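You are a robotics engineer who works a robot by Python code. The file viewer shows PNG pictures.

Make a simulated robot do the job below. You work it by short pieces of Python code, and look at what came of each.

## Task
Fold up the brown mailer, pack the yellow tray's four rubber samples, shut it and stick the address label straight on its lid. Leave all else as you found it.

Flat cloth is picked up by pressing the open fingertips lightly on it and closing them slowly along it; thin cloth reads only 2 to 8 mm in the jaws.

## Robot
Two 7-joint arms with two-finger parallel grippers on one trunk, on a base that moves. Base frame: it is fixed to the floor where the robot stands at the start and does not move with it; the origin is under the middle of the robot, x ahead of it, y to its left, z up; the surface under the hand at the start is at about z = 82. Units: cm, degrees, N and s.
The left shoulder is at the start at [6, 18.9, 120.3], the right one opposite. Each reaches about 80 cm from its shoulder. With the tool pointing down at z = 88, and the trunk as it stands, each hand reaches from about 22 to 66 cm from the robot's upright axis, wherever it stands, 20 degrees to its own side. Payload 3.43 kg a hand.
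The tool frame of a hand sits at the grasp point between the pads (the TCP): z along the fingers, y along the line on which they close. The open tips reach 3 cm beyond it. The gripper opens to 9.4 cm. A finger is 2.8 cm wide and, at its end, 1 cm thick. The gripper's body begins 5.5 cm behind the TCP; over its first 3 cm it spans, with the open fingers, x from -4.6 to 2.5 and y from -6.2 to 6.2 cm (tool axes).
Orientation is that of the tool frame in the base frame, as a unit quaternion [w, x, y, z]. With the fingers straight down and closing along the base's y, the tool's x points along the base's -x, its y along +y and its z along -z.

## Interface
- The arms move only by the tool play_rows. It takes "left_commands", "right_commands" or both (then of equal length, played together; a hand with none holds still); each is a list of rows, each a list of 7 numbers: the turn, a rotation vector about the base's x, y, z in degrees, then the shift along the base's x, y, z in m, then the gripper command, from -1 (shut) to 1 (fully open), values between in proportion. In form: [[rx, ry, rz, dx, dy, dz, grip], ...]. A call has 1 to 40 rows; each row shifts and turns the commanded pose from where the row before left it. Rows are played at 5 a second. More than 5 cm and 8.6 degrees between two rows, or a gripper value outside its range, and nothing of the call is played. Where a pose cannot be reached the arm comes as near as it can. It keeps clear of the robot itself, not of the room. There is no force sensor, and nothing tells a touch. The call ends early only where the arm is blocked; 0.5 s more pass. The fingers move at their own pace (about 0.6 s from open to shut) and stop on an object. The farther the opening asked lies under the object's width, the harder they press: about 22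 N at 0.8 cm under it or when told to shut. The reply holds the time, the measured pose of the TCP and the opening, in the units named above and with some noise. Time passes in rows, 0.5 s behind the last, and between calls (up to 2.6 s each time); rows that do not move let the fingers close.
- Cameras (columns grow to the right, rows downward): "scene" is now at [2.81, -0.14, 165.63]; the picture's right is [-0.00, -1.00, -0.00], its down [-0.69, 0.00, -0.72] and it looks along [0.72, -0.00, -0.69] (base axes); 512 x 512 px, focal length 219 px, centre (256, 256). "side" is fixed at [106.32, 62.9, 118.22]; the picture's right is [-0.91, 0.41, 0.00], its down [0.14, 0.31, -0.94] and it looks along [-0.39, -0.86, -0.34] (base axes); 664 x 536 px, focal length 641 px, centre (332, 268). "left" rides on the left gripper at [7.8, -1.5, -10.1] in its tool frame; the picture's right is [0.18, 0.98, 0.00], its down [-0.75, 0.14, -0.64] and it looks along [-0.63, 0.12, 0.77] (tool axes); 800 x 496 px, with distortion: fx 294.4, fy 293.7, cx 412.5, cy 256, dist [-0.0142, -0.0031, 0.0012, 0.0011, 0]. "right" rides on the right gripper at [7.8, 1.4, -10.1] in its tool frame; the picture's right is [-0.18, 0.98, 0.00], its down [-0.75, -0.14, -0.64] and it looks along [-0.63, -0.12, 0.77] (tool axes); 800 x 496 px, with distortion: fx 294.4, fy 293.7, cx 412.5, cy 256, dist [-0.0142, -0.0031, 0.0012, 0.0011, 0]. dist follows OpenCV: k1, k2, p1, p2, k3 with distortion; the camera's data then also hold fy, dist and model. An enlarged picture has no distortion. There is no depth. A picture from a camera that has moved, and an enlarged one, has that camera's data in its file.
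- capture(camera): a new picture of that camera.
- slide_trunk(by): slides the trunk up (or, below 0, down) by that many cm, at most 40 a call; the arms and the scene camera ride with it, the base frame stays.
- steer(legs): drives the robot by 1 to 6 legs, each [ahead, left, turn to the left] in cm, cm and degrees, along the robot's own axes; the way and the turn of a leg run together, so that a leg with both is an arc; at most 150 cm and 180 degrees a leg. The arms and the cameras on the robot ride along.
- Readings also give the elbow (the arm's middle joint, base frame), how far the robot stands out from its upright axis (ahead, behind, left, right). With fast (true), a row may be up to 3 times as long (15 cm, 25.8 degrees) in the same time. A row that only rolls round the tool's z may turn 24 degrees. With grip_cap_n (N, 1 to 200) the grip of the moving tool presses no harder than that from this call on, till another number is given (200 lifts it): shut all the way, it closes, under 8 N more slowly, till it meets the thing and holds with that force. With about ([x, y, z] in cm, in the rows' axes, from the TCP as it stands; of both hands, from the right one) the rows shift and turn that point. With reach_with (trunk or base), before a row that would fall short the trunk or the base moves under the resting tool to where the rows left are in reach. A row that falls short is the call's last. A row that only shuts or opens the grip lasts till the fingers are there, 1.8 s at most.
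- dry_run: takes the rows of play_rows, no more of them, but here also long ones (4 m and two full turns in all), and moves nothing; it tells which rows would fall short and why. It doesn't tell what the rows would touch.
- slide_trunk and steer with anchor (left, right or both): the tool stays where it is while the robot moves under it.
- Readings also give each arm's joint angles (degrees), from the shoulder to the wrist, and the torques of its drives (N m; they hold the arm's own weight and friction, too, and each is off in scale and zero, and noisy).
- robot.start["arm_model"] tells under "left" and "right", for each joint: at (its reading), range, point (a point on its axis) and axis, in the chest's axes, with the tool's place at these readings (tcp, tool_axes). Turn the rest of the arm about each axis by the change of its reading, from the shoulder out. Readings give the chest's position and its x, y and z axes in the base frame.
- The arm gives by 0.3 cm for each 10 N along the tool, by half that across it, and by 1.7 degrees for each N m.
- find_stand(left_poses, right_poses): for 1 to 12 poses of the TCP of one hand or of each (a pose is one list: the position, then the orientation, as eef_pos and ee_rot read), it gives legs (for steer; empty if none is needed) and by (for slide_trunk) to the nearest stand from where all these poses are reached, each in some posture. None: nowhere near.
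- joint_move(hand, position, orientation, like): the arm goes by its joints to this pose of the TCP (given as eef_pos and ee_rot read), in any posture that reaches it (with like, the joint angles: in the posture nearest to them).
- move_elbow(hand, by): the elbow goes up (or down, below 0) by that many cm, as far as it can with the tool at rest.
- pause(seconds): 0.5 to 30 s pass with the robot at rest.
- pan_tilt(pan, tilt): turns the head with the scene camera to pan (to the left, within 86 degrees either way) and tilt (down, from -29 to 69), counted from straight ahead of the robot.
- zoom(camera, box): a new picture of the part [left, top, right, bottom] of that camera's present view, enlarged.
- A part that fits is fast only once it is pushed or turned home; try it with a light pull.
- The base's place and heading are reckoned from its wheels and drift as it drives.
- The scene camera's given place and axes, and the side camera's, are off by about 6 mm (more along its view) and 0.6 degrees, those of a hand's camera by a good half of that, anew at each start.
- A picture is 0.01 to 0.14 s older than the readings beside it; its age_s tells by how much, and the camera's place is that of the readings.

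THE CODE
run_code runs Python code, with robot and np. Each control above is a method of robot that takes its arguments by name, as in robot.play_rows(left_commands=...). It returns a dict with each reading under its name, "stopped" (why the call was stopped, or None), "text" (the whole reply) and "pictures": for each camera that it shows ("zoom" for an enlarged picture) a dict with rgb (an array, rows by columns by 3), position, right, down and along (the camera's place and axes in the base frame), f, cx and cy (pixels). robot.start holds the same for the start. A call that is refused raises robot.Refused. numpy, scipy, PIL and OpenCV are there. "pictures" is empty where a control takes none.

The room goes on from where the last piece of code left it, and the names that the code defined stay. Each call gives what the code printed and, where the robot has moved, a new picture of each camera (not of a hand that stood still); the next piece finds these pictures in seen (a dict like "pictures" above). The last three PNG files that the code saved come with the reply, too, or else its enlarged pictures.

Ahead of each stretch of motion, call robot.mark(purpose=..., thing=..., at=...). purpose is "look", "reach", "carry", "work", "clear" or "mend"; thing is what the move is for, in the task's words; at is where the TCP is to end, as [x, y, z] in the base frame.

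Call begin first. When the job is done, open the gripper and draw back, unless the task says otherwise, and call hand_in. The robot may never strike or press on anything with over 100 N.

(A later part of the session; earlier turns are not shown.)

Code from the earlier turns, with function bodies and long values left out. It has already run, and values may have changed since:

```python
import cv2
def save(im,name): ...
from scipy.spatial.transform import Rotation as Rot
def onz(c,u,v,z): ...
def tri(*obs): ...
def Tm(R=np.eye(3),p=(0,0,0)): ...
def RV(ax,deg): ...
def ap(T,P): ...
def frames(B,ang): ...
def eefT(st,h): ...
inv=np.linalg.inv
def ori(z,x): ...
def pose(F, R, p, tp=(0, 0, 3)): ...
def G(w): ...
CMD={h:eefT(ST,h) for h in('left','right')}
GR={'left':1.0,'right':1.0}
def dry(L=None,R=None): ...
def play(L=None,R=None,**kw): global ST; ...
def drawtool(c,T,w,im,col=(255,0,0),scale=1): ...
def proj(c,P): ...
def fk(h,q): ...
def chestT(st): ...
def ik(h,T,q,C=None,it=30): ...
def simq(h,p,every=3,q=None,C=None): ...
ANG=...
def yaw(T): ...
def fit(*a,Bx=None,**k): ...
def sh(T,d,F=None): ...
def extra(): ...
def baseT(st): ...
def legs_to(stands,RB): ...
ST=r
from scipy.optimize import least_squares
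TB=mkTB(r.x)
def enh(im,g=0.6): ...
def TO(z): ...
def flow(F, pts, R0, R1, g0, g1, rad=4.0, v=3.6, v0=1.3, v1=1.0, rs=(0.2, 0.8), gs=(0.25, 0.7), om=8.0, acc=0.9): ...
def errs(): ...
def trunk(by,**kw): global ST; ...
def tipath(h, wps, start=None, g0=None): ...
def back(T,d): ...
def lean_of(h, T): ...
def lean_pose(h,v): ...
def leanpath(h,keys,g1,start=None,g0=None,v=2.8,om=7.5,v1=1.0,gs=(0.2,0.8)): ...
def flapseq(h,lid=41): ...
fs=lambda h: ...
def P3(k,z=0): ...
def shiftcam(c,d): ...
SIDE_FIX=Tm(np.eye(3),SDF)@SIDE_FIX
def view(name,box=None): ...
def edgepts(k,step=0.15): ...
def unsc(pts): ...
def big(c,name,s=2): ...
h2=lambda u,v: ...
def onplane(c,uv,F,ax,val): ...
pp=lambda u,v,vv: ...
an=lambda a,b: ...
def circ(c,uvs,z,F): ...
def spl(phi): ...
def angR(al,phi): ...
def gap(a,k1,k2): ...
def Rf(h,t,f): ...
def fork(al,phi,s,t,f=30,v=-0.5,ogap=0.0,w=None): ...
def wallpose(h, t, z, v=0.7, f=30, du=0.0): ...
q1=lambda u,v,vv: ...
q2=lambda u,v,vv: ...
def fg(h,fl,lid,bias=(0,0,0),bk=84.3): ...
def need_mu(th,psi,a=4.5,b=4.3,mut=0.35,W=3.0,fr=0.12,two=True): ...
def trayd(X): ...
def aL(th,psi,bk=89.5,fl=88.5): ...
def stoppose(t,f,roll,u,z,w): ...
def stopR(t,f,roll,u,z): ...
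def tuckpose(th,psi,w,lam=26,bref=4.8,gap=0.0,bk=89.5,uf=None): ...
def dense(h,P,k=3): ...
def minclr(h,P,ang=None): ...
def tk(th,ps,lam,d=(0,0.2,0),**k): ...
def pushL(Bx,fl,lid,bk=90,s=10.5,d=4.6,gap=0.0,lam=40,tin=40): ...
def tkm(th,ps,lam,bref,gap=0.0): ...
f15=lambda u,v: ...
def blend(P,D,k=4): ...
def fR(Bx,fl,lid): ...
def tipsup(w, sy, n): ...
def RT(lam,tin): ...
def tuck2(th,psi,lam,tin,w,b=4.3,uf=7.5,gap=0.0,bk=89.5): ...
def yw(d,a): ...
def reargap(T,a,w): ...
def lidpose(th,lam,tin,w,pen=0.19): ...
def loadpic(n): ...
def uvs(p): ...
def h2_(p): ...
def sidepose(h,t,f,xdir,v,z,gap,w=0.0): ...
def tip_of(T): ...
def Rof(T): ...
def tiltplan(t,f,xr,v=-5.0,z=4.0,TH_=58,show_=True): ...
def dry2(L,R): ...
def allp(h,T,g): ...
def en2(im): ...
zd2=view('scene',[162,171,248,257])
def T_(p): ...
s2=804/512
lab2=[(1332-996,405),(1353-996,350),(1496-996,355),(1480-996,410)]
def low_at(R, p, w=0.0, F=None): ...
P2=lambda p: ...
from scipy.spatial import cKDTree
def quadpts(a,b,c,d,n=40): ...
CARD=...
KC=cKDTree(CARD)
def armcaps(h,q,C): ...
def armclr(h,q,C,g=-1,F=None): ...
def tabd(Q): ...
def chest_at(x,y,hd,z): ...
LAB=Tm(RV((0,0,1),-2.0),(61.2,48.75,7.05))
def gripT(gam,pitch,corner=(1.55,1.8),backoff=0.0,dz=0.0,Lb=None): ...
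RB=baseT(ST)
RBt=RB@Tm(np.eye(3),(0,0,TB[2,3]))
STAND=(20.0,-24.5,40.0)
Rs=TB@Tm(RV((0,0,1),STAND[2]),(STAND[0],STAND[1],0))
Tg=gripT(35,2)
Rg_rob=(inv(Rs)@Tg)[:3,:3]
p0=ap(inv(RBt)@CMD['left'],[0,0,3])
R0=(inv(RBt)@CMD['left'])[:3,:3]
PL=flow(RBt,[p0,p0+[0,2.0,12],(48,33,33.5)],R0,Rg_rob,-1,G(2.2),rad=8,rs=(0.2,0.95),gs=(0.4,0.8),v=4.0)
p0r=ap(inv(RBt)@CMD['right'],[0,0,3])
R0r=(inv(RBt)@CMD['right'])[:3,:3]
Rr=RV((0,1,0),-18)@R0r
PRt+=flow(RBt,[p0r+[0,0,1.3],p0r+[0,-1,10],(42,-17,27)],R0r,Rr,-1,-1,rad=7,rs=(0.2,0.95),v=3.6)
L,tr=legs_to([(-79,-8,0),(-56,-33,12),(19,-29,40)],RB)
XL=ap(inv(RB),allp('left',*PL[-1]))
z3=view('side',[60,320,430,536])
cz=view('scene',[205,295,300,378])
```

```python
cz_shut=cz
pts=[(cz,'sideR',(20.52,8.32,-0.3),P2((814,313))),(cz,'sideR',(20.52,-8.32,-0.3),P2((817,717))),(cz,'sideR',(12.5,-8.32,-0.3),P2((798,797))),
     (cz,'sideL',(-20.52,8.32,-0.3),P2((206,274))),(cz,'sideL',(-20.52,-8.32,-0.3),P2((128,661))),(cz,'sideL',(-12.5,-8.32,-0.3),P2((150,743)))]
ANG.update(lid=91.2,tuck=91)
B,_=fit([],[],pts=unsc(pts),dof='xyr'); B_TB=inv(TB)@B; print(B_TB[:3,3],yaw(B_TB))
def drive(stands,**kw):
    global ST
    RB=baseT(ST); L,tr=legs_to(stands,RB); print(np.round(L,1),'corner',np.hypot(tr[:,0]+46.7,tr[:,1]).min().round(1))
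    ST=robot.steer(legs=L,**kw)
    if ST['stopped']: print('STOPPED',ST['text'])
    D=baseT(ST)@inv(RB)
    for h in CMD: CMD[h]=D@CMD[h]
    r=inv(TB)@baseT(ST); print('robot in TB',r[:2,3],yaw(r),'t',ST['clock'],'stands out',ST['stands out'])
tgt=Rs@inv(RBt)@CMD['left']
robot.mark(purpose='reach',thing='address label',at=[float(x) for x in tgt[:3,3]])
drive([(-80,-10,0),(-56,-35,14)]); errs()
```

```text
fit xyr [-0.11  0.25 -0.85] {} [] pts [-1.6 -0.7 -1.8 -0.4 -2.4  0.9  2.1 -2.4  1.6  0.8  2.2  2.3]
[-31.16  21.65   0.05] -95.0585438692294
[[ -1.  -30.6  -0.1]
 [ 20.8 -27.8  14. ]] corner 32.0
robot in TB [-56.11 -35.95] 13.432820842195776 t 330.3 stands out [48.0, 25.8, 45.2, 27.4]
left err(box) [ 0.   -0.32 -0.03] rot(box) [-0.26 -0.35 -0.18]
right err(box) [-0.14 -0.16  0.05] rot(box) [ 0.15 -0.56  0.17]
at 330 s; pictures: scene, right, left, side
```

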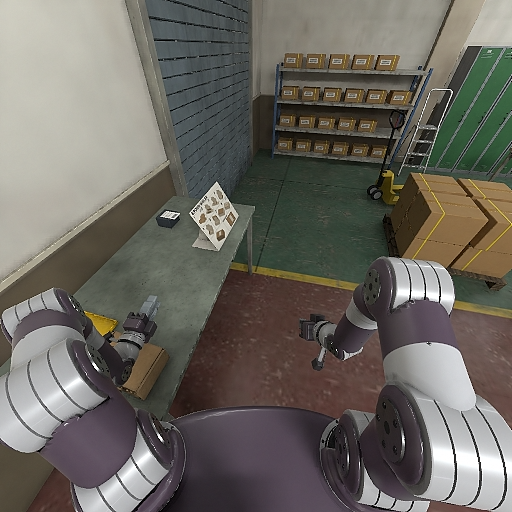

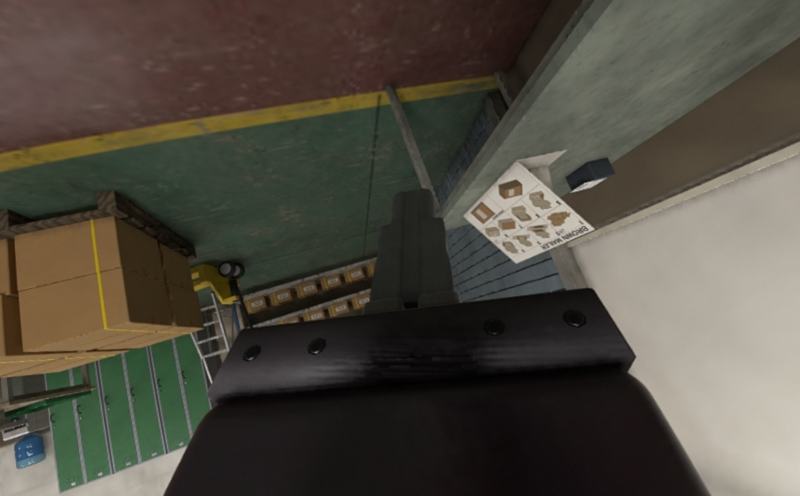

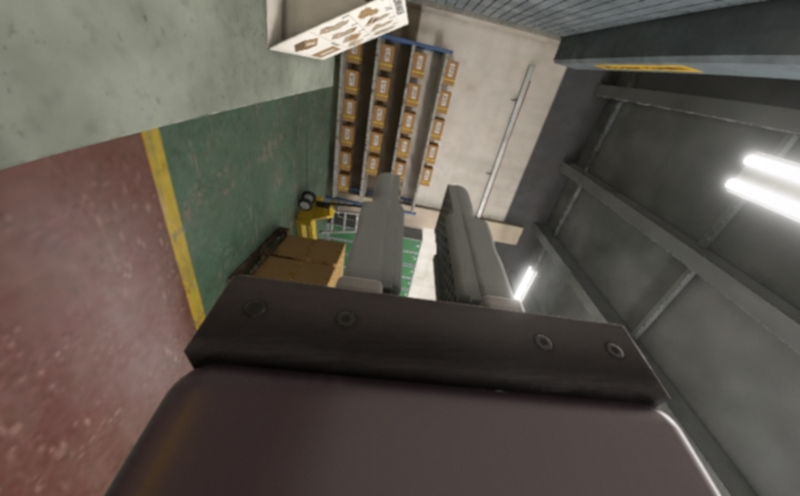

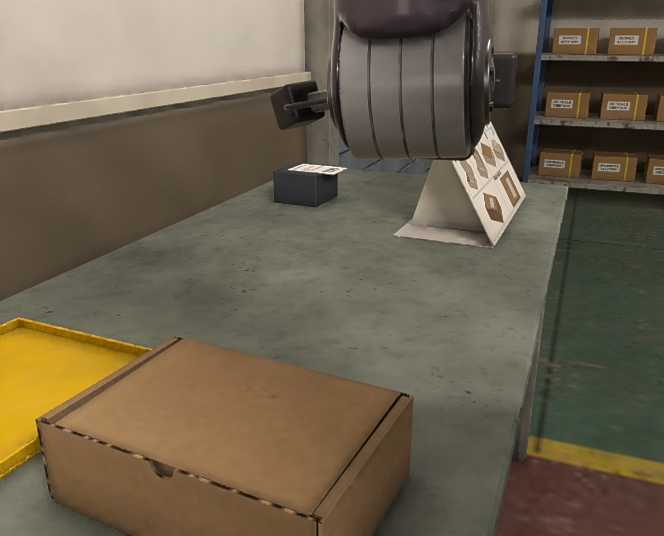

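```python
LMK={'baseRL':(43.9,29.8,0.1),'baseFL':(43.6,10.6,0.1),'baseFR':(86.7,9.2,0.1),'topL':(44.1,25.8,26.2),'topR':(86.7,24.3,26.25)}
def marks(c,name,pts,lines=(),s=2):
    im=cv2.resize(enh(c['rgb']),None,fx=s,fy=s,interpolation=cv2.INTER_CUBIC)
    for p in pts:
        u,v=(proj(c,np.array(p,float))+0.5)*s-0.5
        if abs(u)<5000 and abs(v)<5000: cv2.drawMarker(im,(int(round(u)),int(round(v))),(255,0,0),cv2.MARKER_CROSS,14,1)
    for a,b in lines:
        uv=(proj(c,np.linspace(a,b,40))+0.5)*s-0.5
        for p,q in zip(uv[:-1],uv[1:]):
            if np.abs(np.r_[p,q]).max()<5000: cv2.line(im,tuple(int(round(x)) for x in p),tuple(int(round(x)) for x in q),(0,160,255),1)
    if name: save(im,name)
    return im
k1=view('scene',[150,170,260,280]); k2=view('scene',[110,320,220,430])
E=[(ap(TB,[-46.7,0,0]),ap(TB,[102,0,0]))]
marks(k1,'a.png',[ap(TB,p) for p in LMK.values()],E); im=marks(k2,None,[ap(frames(B,ANG)['sideR'],p) for p in ((20.52,8.32,-.3),(12.5,8.32,-.3),(12.5,-8.32,-.3))],E); save(im,'b.png')
```

```text
at 330 s; pictures: a.png, b.png
```

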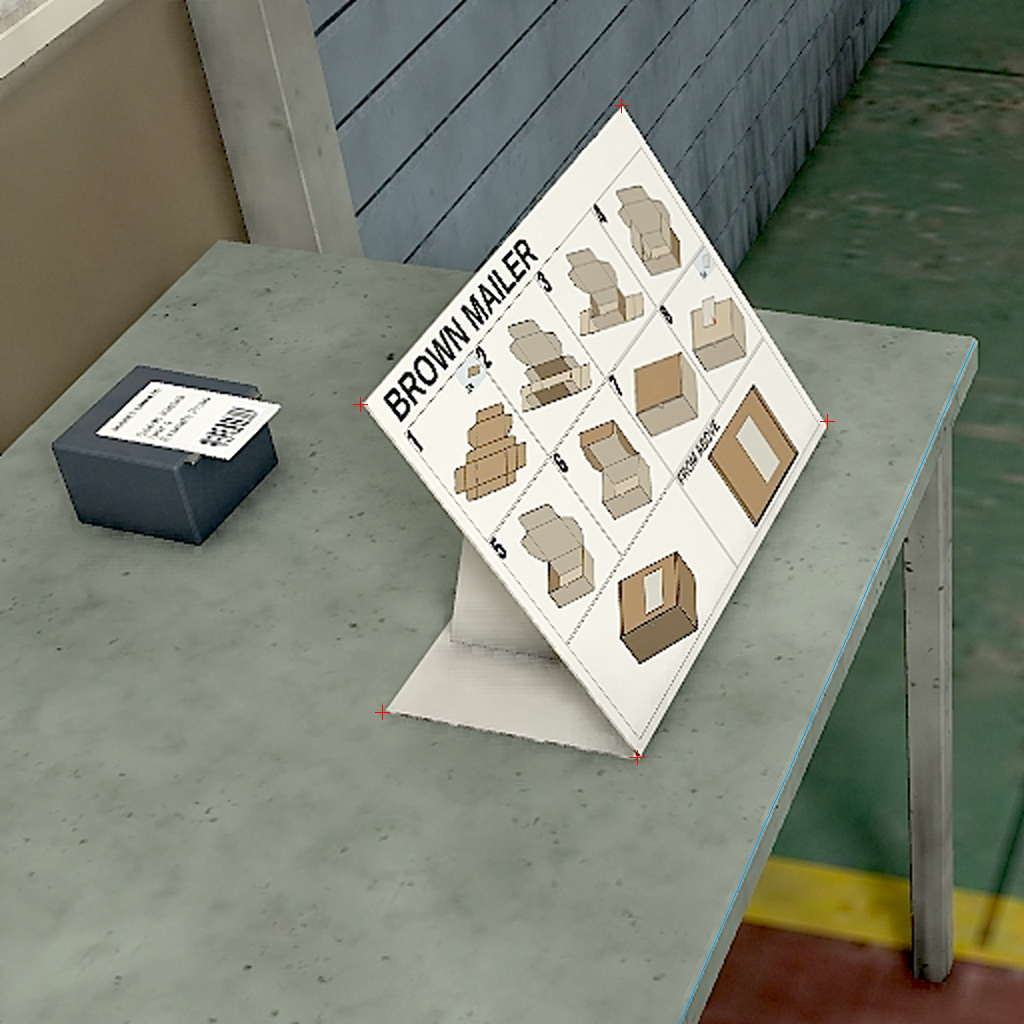

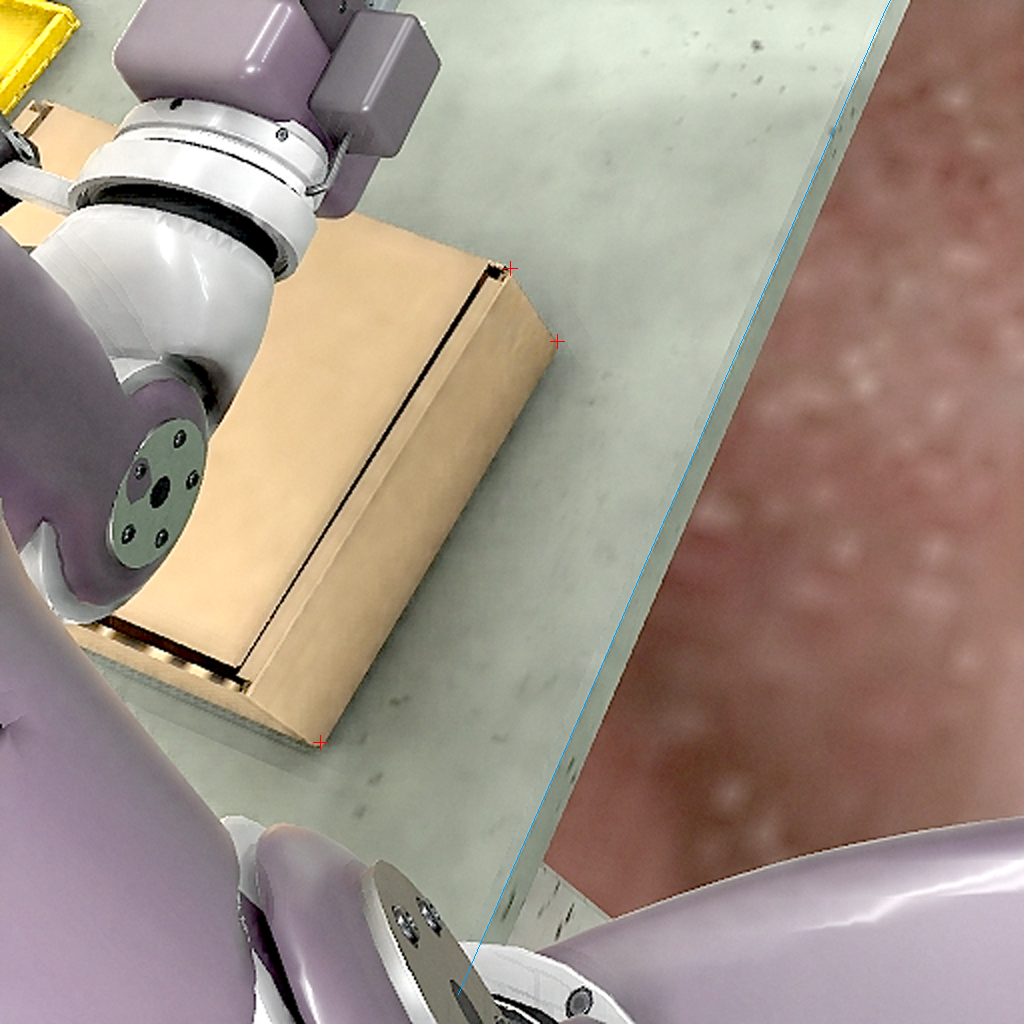

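```python
labk=[(96,432),(151,381),(281,405),(229,459)]
for a,b in zip(labk,lab2):
    p,e=tri((k1,*P2(a)),(zd2,(b[0]+.5)/s2-.5,(b[1]+.5)/s2-.5)); print(T_(p),e)
drive([STAND]); errs()
```

```text
[62.09 60.49  6.98] [0.08, 0.08]
[69.73 60.08  7.06] [0.05, 0.05]
[68.93 48.41  7.08] [0.04, 0.04]
[61.1  48.75  7.09] [0.02, 0.02]
[[ 73.8 -24.2  26.6]] corner 36.5
robot in TB [ 19.7  -24.03] 39.93282084219577 t 335.0 stands out [48.0, 24.6, 45.2, 27.3]
left err(box) [ 0.1  -0.6  -0.15] rot(box) [-0.12 -0.4   0.02]
right err(box) [-0.2  -0.26  0.14] rot(box) [ 0.27 -0.39  0.28]
at 335 s; pictures: scene, right, left, side
```

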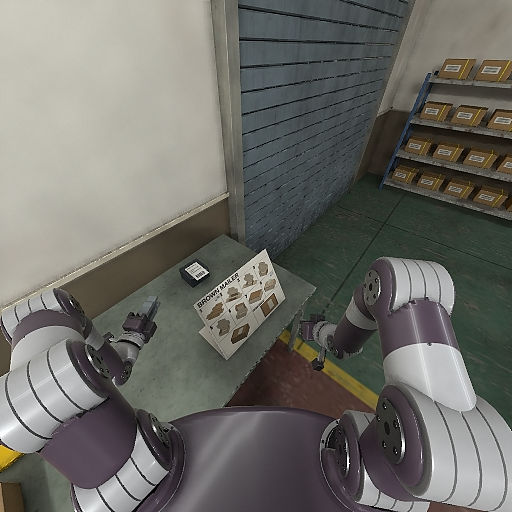

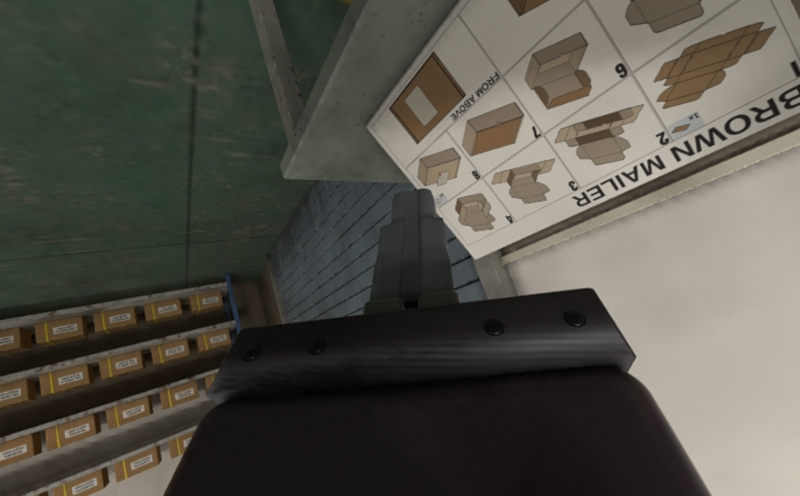

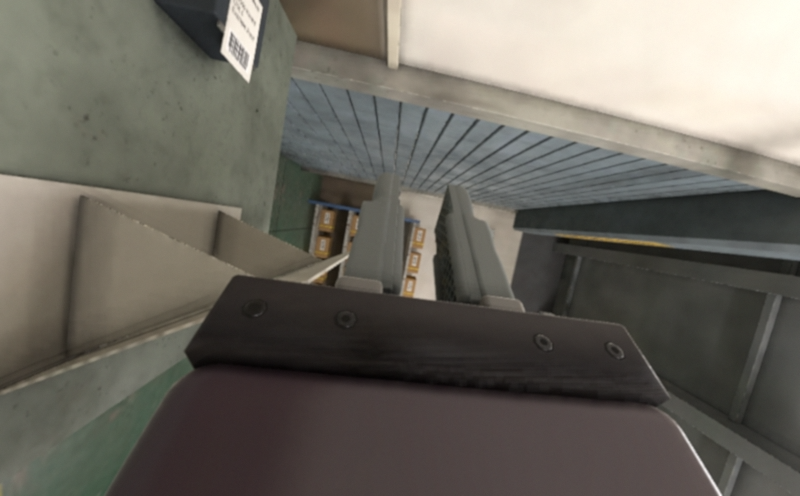

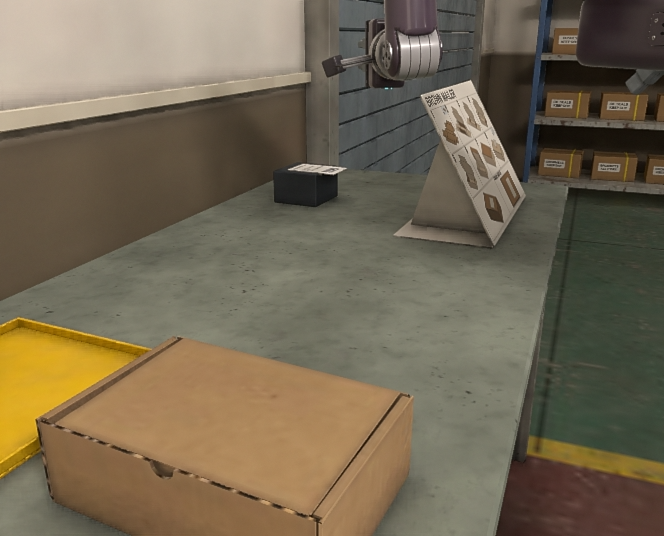

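```python
k1=view('scene',[175,240,300,365]); k3=view('scene',[152,230,238,316]); sd=view('side')
marks(k1,'a.png',[ap(TB,p) for p in LMK.values()],E)
LABC=[(0,0,0),(7.9,0,0),(7.9,11.75,0),(0,11.75,0)]
LAB=Tm(RV((0,0,1),-3.2),(61.15,48.78,7.05))
marks(k3,'b.png',[ap(TB@LAB,p) for p in LABC],s=3)
C=chestT(ST); shp=T_(ap(C,[5.89,18.95,0])); print('shoulder',shp)
print('bottom near side',onplane(sd,(620,68),TB,0,shp[0]-7),onplane(sd,(578,50),TB,0,shp[0]), onplane(sd,(620,68),TB,0,shp[0]+5))
zz=view('side',[520,0,664,116]); big(zz,'c.png',1.3)
```

```text
shoulder [12.07 -5.64 51.54]
bottom near side [ 5.07 -5.   33.16] [12.07 -0.51 34.74] [17.07 -5.36 32.64]
at 335 s; pictures: a.png, b.png, c.png
```

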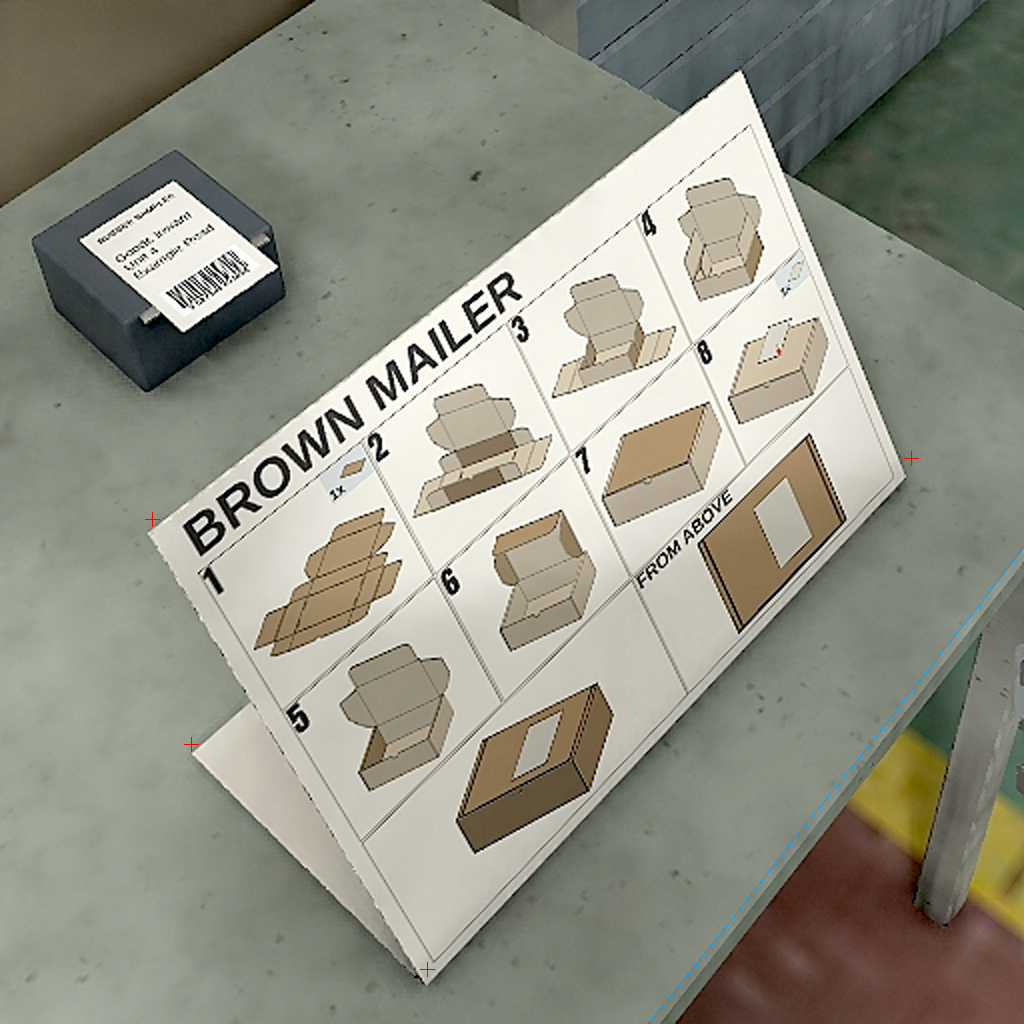

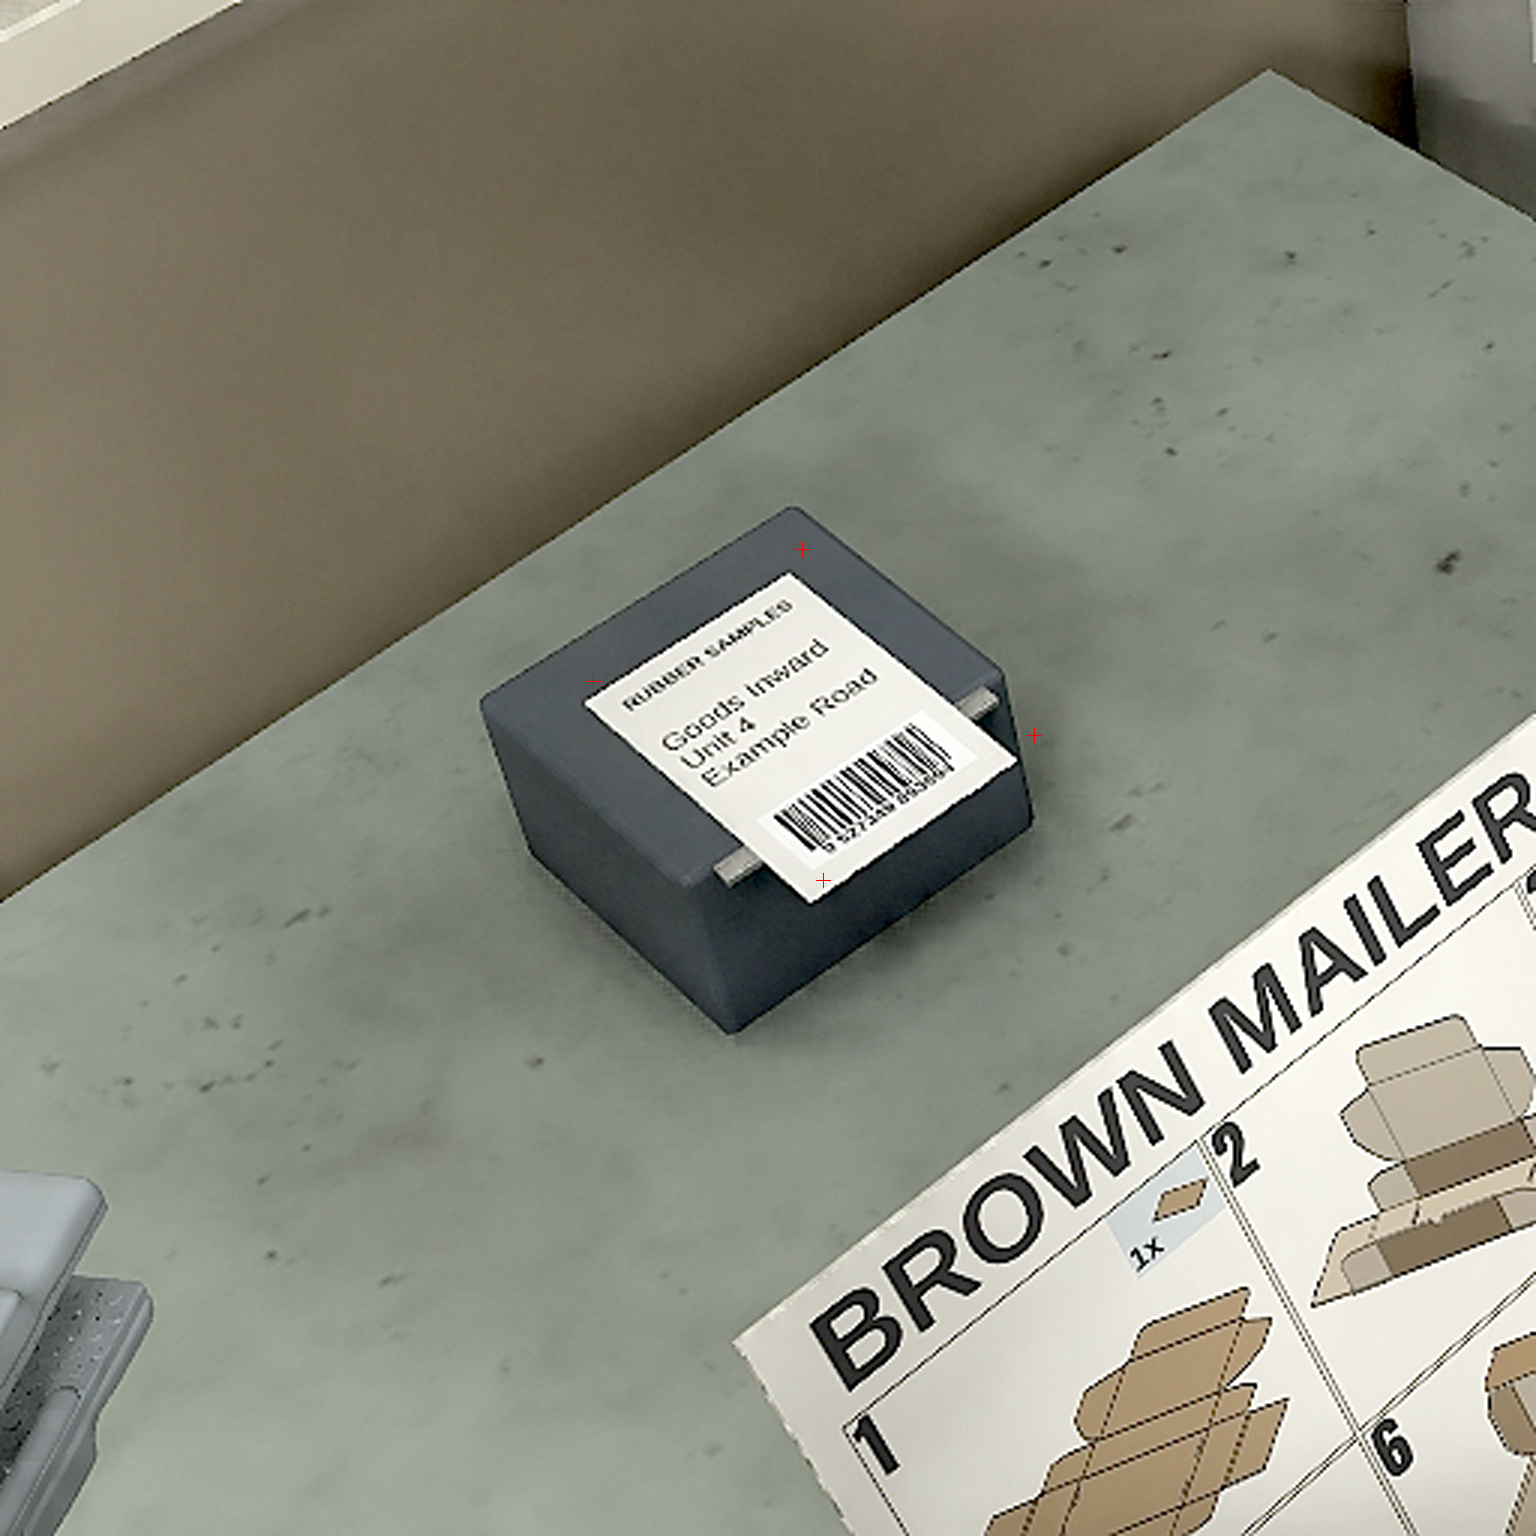

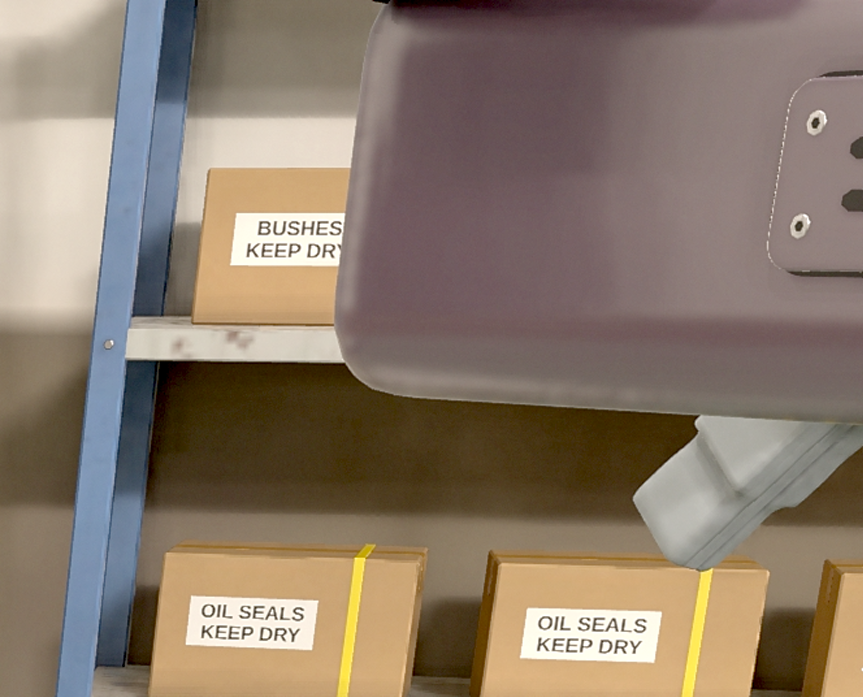

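```python
P3x=lambda p:((p[0]+.5)/3-.5,(p[1]+.5)/3-.5)
def register(obs):
    global TB,B,SIDE_FIX
    def mk(x): return TB@Tm(RV((0,0,1),x[2]),(x[0],x[1],0))
    f=lambda x:np.concatenate([proj(c,ap(mk(x),p))-uv for c,p,uv in obs])
    r=least_squares(f,np.zeros(3)); D=mk(r.x)@inv(TB); TB=mk(r.x); B=D@B; SIDE_FIX=D@SIDE_FIX
    rr=inv(TB)@baseT(ST); print('shift',r.x,'res',r.fun.round(1),'robot',rr[:2,3],yaw(rr))
obs=[(k1,LMK[k],P2(uv)) for k,uv in dict(baseRL=(191,750),baseFL=(428,987),baseFR=(906,478),topL=(147,533),topR=(740,71)).items()]
obs+=[(k3,ap(LAB,p),P3x(uv)) for p,uv in zip(LABC,[(811,904),(1019,762),(790,571),(583,701)])]
register(obs)
for uv in [(811,904),(1019,762),(790,571),(583,701)]: print(ap(inv(TB@LAB),onz(k3,*P3x(uv),TB[2,3]+7.05)))
print('bar',[ap(inv(TB@LAB),onz(k3,*P3x(uv),TB[2,3]+7.0)) for uv in [(713,866),(727,879),(998,705),(985,689)]])
print('disp',[ap(inv(TB@LAB),onz(k3,*P3x(uv),TB[2,3]+6.9)) for uv in [(688,884),(480,704),(793,506),(1003,672)]],[ap(inv(TB@LAB),onz(k3,*P3x(uv),TB[2,3]+0.1)) for uv in [(733,1034),(531,852),(1034,822)]])
kc=view('scene',[240,275,300,335]); big(kc,'a.png',2)
```

```text
shift [-0.7  -0.58  0.11] res [-2.3  4.3 -1.9 -0.3  2.2 -4.8 -0.6  1.5  0.5 -1.   0.5 -0.1  1.9 -1.8  0.5 -0.7 -0.6  0.6] robot [ 20.35 -23.49] 39.82584378666509
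[-0.04  0.02  0.  ]
[ 7.64 -0.05  0.  ]
[ 7.82 11.71  0.  ]
[ 0.08 11.77  0.  ]
bar [array([-1.11,  3.38, -0.05]), array([-1.13,  2.66, -0.05]), array([ 8.71,  2.32, -0.05]), array([ 8.86,  3.14, -0.05])]
disp [array([-1.99,  3.43, -0.15]), array([-2.1 , 14.13, -0.15]), array([ 9.74, 14.2 , -0.15]), array([ 9.74,  3.39, -0.15])] [array([-2.15,  3.16, -6.95]), array([-2.19, 13.94, -6.95]), array([ 9.57,  3.14, -6.95])]
at 335 s; pictures: a.png
```

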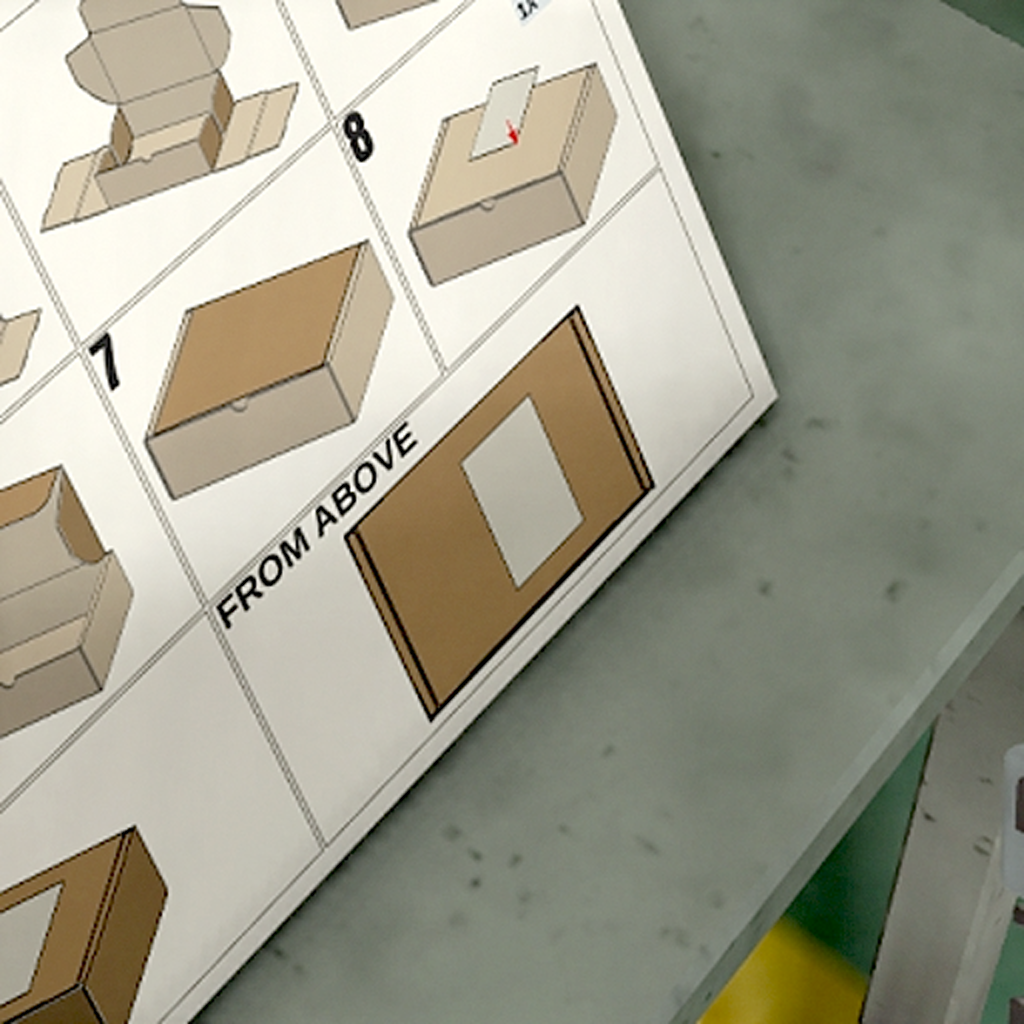

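```python
Hm=cv2.getPerspectiveTransform(np.float32([(345,537),(579,306),(654,487),(431,722)]),np.float32([(-12.65,8.32),(12.65,8.32),(12.65,-8.32),(-12.65,-8.32)]))
print(cv2.perspectiveTransform(np.float32([[(460,461),(530,393),(584,520),(517,591)]]),Hm))
LAB=Tm(RV((0,0,1),-3.8),(61.12,48.8,7.05)); LW,LL=7.7,11.75; LABC=[(0,0,0),(LW,0,0),(LW,LL,0),(0,LL,0)]
dzT=-22.5
Cn=Tm(np.eye(3),(0,0,dzT))@chestT(ST)
for gam in(35,38,40):
    Tg=gripT(gam,2,corner=(1.6,2.05)); w=ap(inv(Cn)@Tg,[0,0,-20.5]); q,e=ik('left',Tg,[15,85,20,35,-30,-35,-60],Cn,it=60)
    print(gam,'D',np.linalg.norm(w-[5.88,18.96,0]).round(1),q.round(0),{k:np.round(v,1).tolist() for k,v in armclr('left',q,Cn).items()})
for h in('left','right'):
    print(h,{k:np.round(v,1).tolist() for k,v in armclr(h,ST[h+'_joint angles'],Cn,GR[h]).items()}, T_(ap(CMD[h],[0,0,3])))
```

```text
[[[-1.83  6.01]
  [ 5.81  5.89]
  [ 5.79 -5.69]
  [-1.86 -5.76]]]
35 D 56.5 [ 14.  83.  20.  31. -33. -46. -67.] {'sh': [29.8, 8.4], 'u1': [21.4, 22.5], 'u2': [7.5, 17.5], 'fa': [4.8, 3.1], 'wj': [4.9, 2.7], 'wr': [6.3, 3.2], 'hand': [5.8, 2.2]}
38 D 56.2 [ 13.  81.  23.  31. -27. -45. -71.] {'sh': [29.8, 8.4], 'u1': [21.5, 22.5], 'u2': [7.2, 17.8], 'fa': [4.0, 3.1], 'wj': [4.3, 2.8], 'wr': [5.6, 3.2], 'hand': [4.9, 2.2]}
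40 D 56.0 [ 12.  80.  24.  30. -23. -45. -74.] {'sh': [29.8, 8.4], 'u1': [21.6, 22.5], 'u2': [7.1, 17.9], 'fa': [3.5, 3.1], 'wj': [4.0, 2.9], 'wr': [5.2, 3.2], 'hand': [4.4, 2.2]}
left {'sh': [29.8, 8.4], 'u1': [34.3, 22.5], 'u2': [25.5, 32.6], 'fa': [23.3, 7.1], 'wj': [22.6, 7.2], 'wr': [17.4, 7.2], 'hand': [11.6, 6.1]} [36.08 32.6  33.5 ]
right {'sh': [39.8, 29.7], 'u1': [46.4, 37.7], 'u2': [49.0, 48.7], 'fa': [35.0, 27.2], 'wj': [34.6, 26.8], 'wr': [27.8, 19.7], 'hand': [18.9, 10.0]} [63.49 -9.64 27.  ]
at 335 s; pictures: none, as the robot has not moved
```

```python
GAM=37; CORN=(1.45,2.05)
Tpre=gripT(GAM,2,corner=CORN,backoff=4.0)
robot.mark(purpose='reach',thing='address label',at=[float(x) for x in Tpre[:3,3]])
trunk(dzT); extra()
def tipT(T): return T_(ap(T,[0,0,3]))
def RT_(T): return TB[:3,:3].T@T[:3,:3]
p0=tipT(CMD['left']); p1=tipT(Tpre); d=RT_(Tpre)[:,2]
PL=flow(TB,[p0,p1-d*9+[0,1.0,1.5],p1],RT_(CMD['left']),RT_(Tpre),GR['left'],G(2.0),rad=7,v=3.4,v1=0.8)
q=ST['left_joint angles']
for T,g in PL:
    q,e=ik('left',T,q); o=armclr('left',q,chestT(ST),g); print(tipT(T),q.round(0),'card %.1f table %.1f'%(min(v[0] for v in o.values()),min(v[1] for v in o.values())))
dry(L=PL+[(gripT(GAM,2,corner=CORN,backoff=b),G(2.0)) for b in(2,0,-1.5)])
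```

```text
left tip(box) [-16.73  65.26  10.93] err [0. 0. 0.] 0.0 deg w 2.17 q [43.2, 31.0, 60.0, 94.1, -50.3, -91.0, -93.6] tau [0.61, -9.47, -7.96, -1.69, 0.38, -1.22, -0.11]
right tip(box) [22.7  96.67  4.67] err [0. 0. 0.] 0.0 deg w 0.04 q [9.2, 1.2, 63.5, 112.4, -30.3, -40.2, 20.4] tau [-0.24, -6.73, -7.24, -2.52, 0.06, -1.0, 0.04]
t 338.3 chest [25.24, 17.87, 111.2]
[36.68 33.42 10.82] [ 40.  32.  59.  92. -47. -90. -92.] card 10.9 table 6.0
[38.7  34.7  10.59] [ 37.  34.  57.  90. -44. -88. -90.] card 10.0 table 5.7
[41.29 36.33 10.3 ] [ 33.  37.  55.  86. -40. -86. -88.] card 9.3 table 5.4
[43.95 38.01  9.99] [ 29.  40.  52.  81. -36. -82. -86.] card 7.6 table 5.1
[46.62 39.69  9.69] [ 26.  44.  49.  77. -34. -79. -84.] card 6.3 table 4.8
[49.29 41.34  9.34] [ 23.  48.  46.  72. -31. -75. -82.] card 5.9 table 4.5
[51.98 42.94  8.92] [ 21.  53.  42.  66. -29. -71. -81.] card 5.6 table 4.0
[54.4  44.32  8.48] [ 19.  57.  38.  61. -28. -67. -79.] card 6.2 table 3.6
[56.43 45.44  8.05] [ 17.  62.  35.  56. -27. -63. -78.] card 5.9 table 3.2
[58.06 46.31  7.68] [ 16.  66.  32.  52. -27. -60. -77.] card 4.8 table 2.8
[59.3  46.96  7.39] [ 15.  69.  29.  48. -27. -58. -76.] card 4.2 table 2.5
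[60.12 47.39  7.19] [ 15.  72.  27.  46. -26. -56. -75.] card 3.9 table 2.3
left 15 rows: every row is in reach
at 338 s; pictures: scene, right, left, side
```

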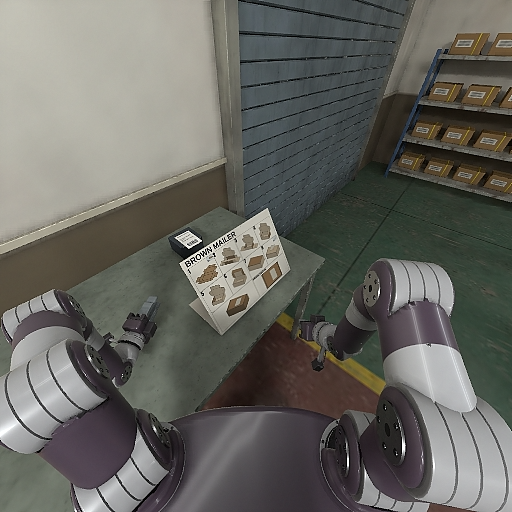

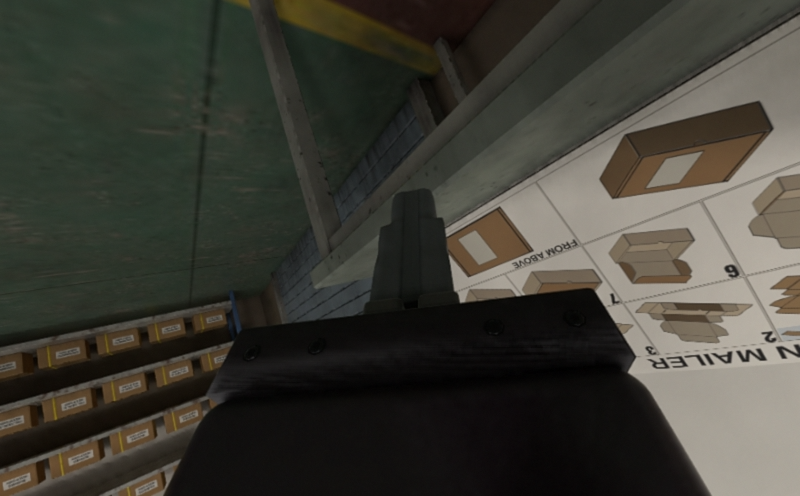

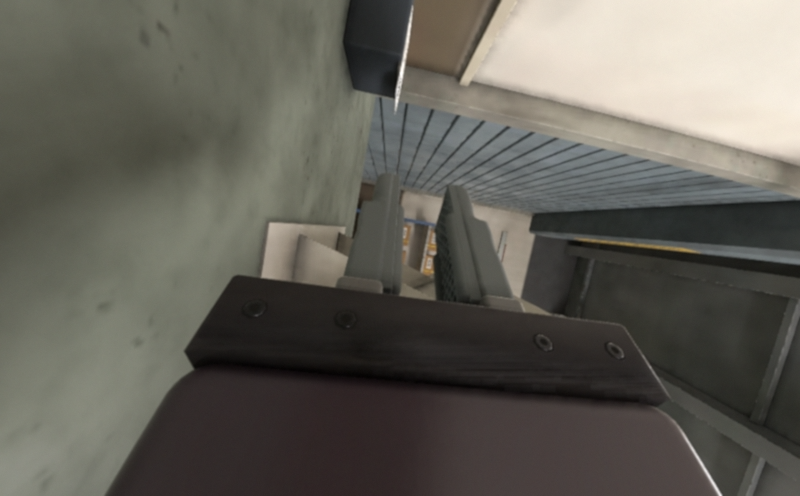

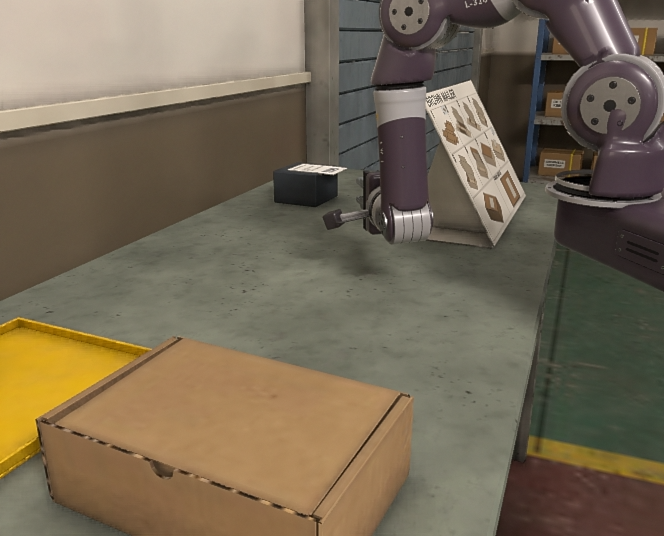

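```python
cl0=view('left')
play(L=PL); extra()
print('tip TB',tipT(eefT(ST,'left')),'cmd',tipT(CMD['left']))
cl=view('left'); zl=view('left',[290,40,560,280]); k3=view('scene',[140,205,226,291]); zs=view('side',[260,135,400,248])
def labmarks(c,name,s=2,Lb=None,tool=True):
    Lb=TB@LAB if Lb is None else Lb; P=[ap(Lb,p) for p in LABC]
    im=marks(c,None,P,[(P[i],P[(i+1)%4]) for i in range(4)],s=s)
    if tool: drawtool(c,eefT(ST,'left'),ST['left_gripper_width'],im,scale=s)
    if name: save(im,name)
    return im
labmarks(zl,'l.png'); labmarks(k3,'a.png',3); labmarks(zs,'b.png')
```

```text
left tip(box) [-33.64  88.75   7.02] err [-0.1  -0.01 -0.13] 0.3 deg w 1.98 q [14.8, 71.7, 28.2, 45.2, -26.6, -56.4, -75.1] tau [0.12, -17.25, -10.78, -4.55, 0.69, -1.18, -0.1]
right tip(box) [22.71 96.7   4.63] err [-0.03  0.   -0.04] 0.0 deg w 0.04 q [9.2, 1.1, 63.7, 112.6, -30.2, -40.4, 20.3] tau [-0.15, -7.08, -7.23, -2.31, -0.03, -0.94, 0.12]
t 341.2 chest [25.16, 17.86, 111.28]
tip TB [60.21 47.33  7.07] cmd [60.12 47.39  7.19]
at 341 s; pictures: scene, left, side, l.png, a.png, b.png
```

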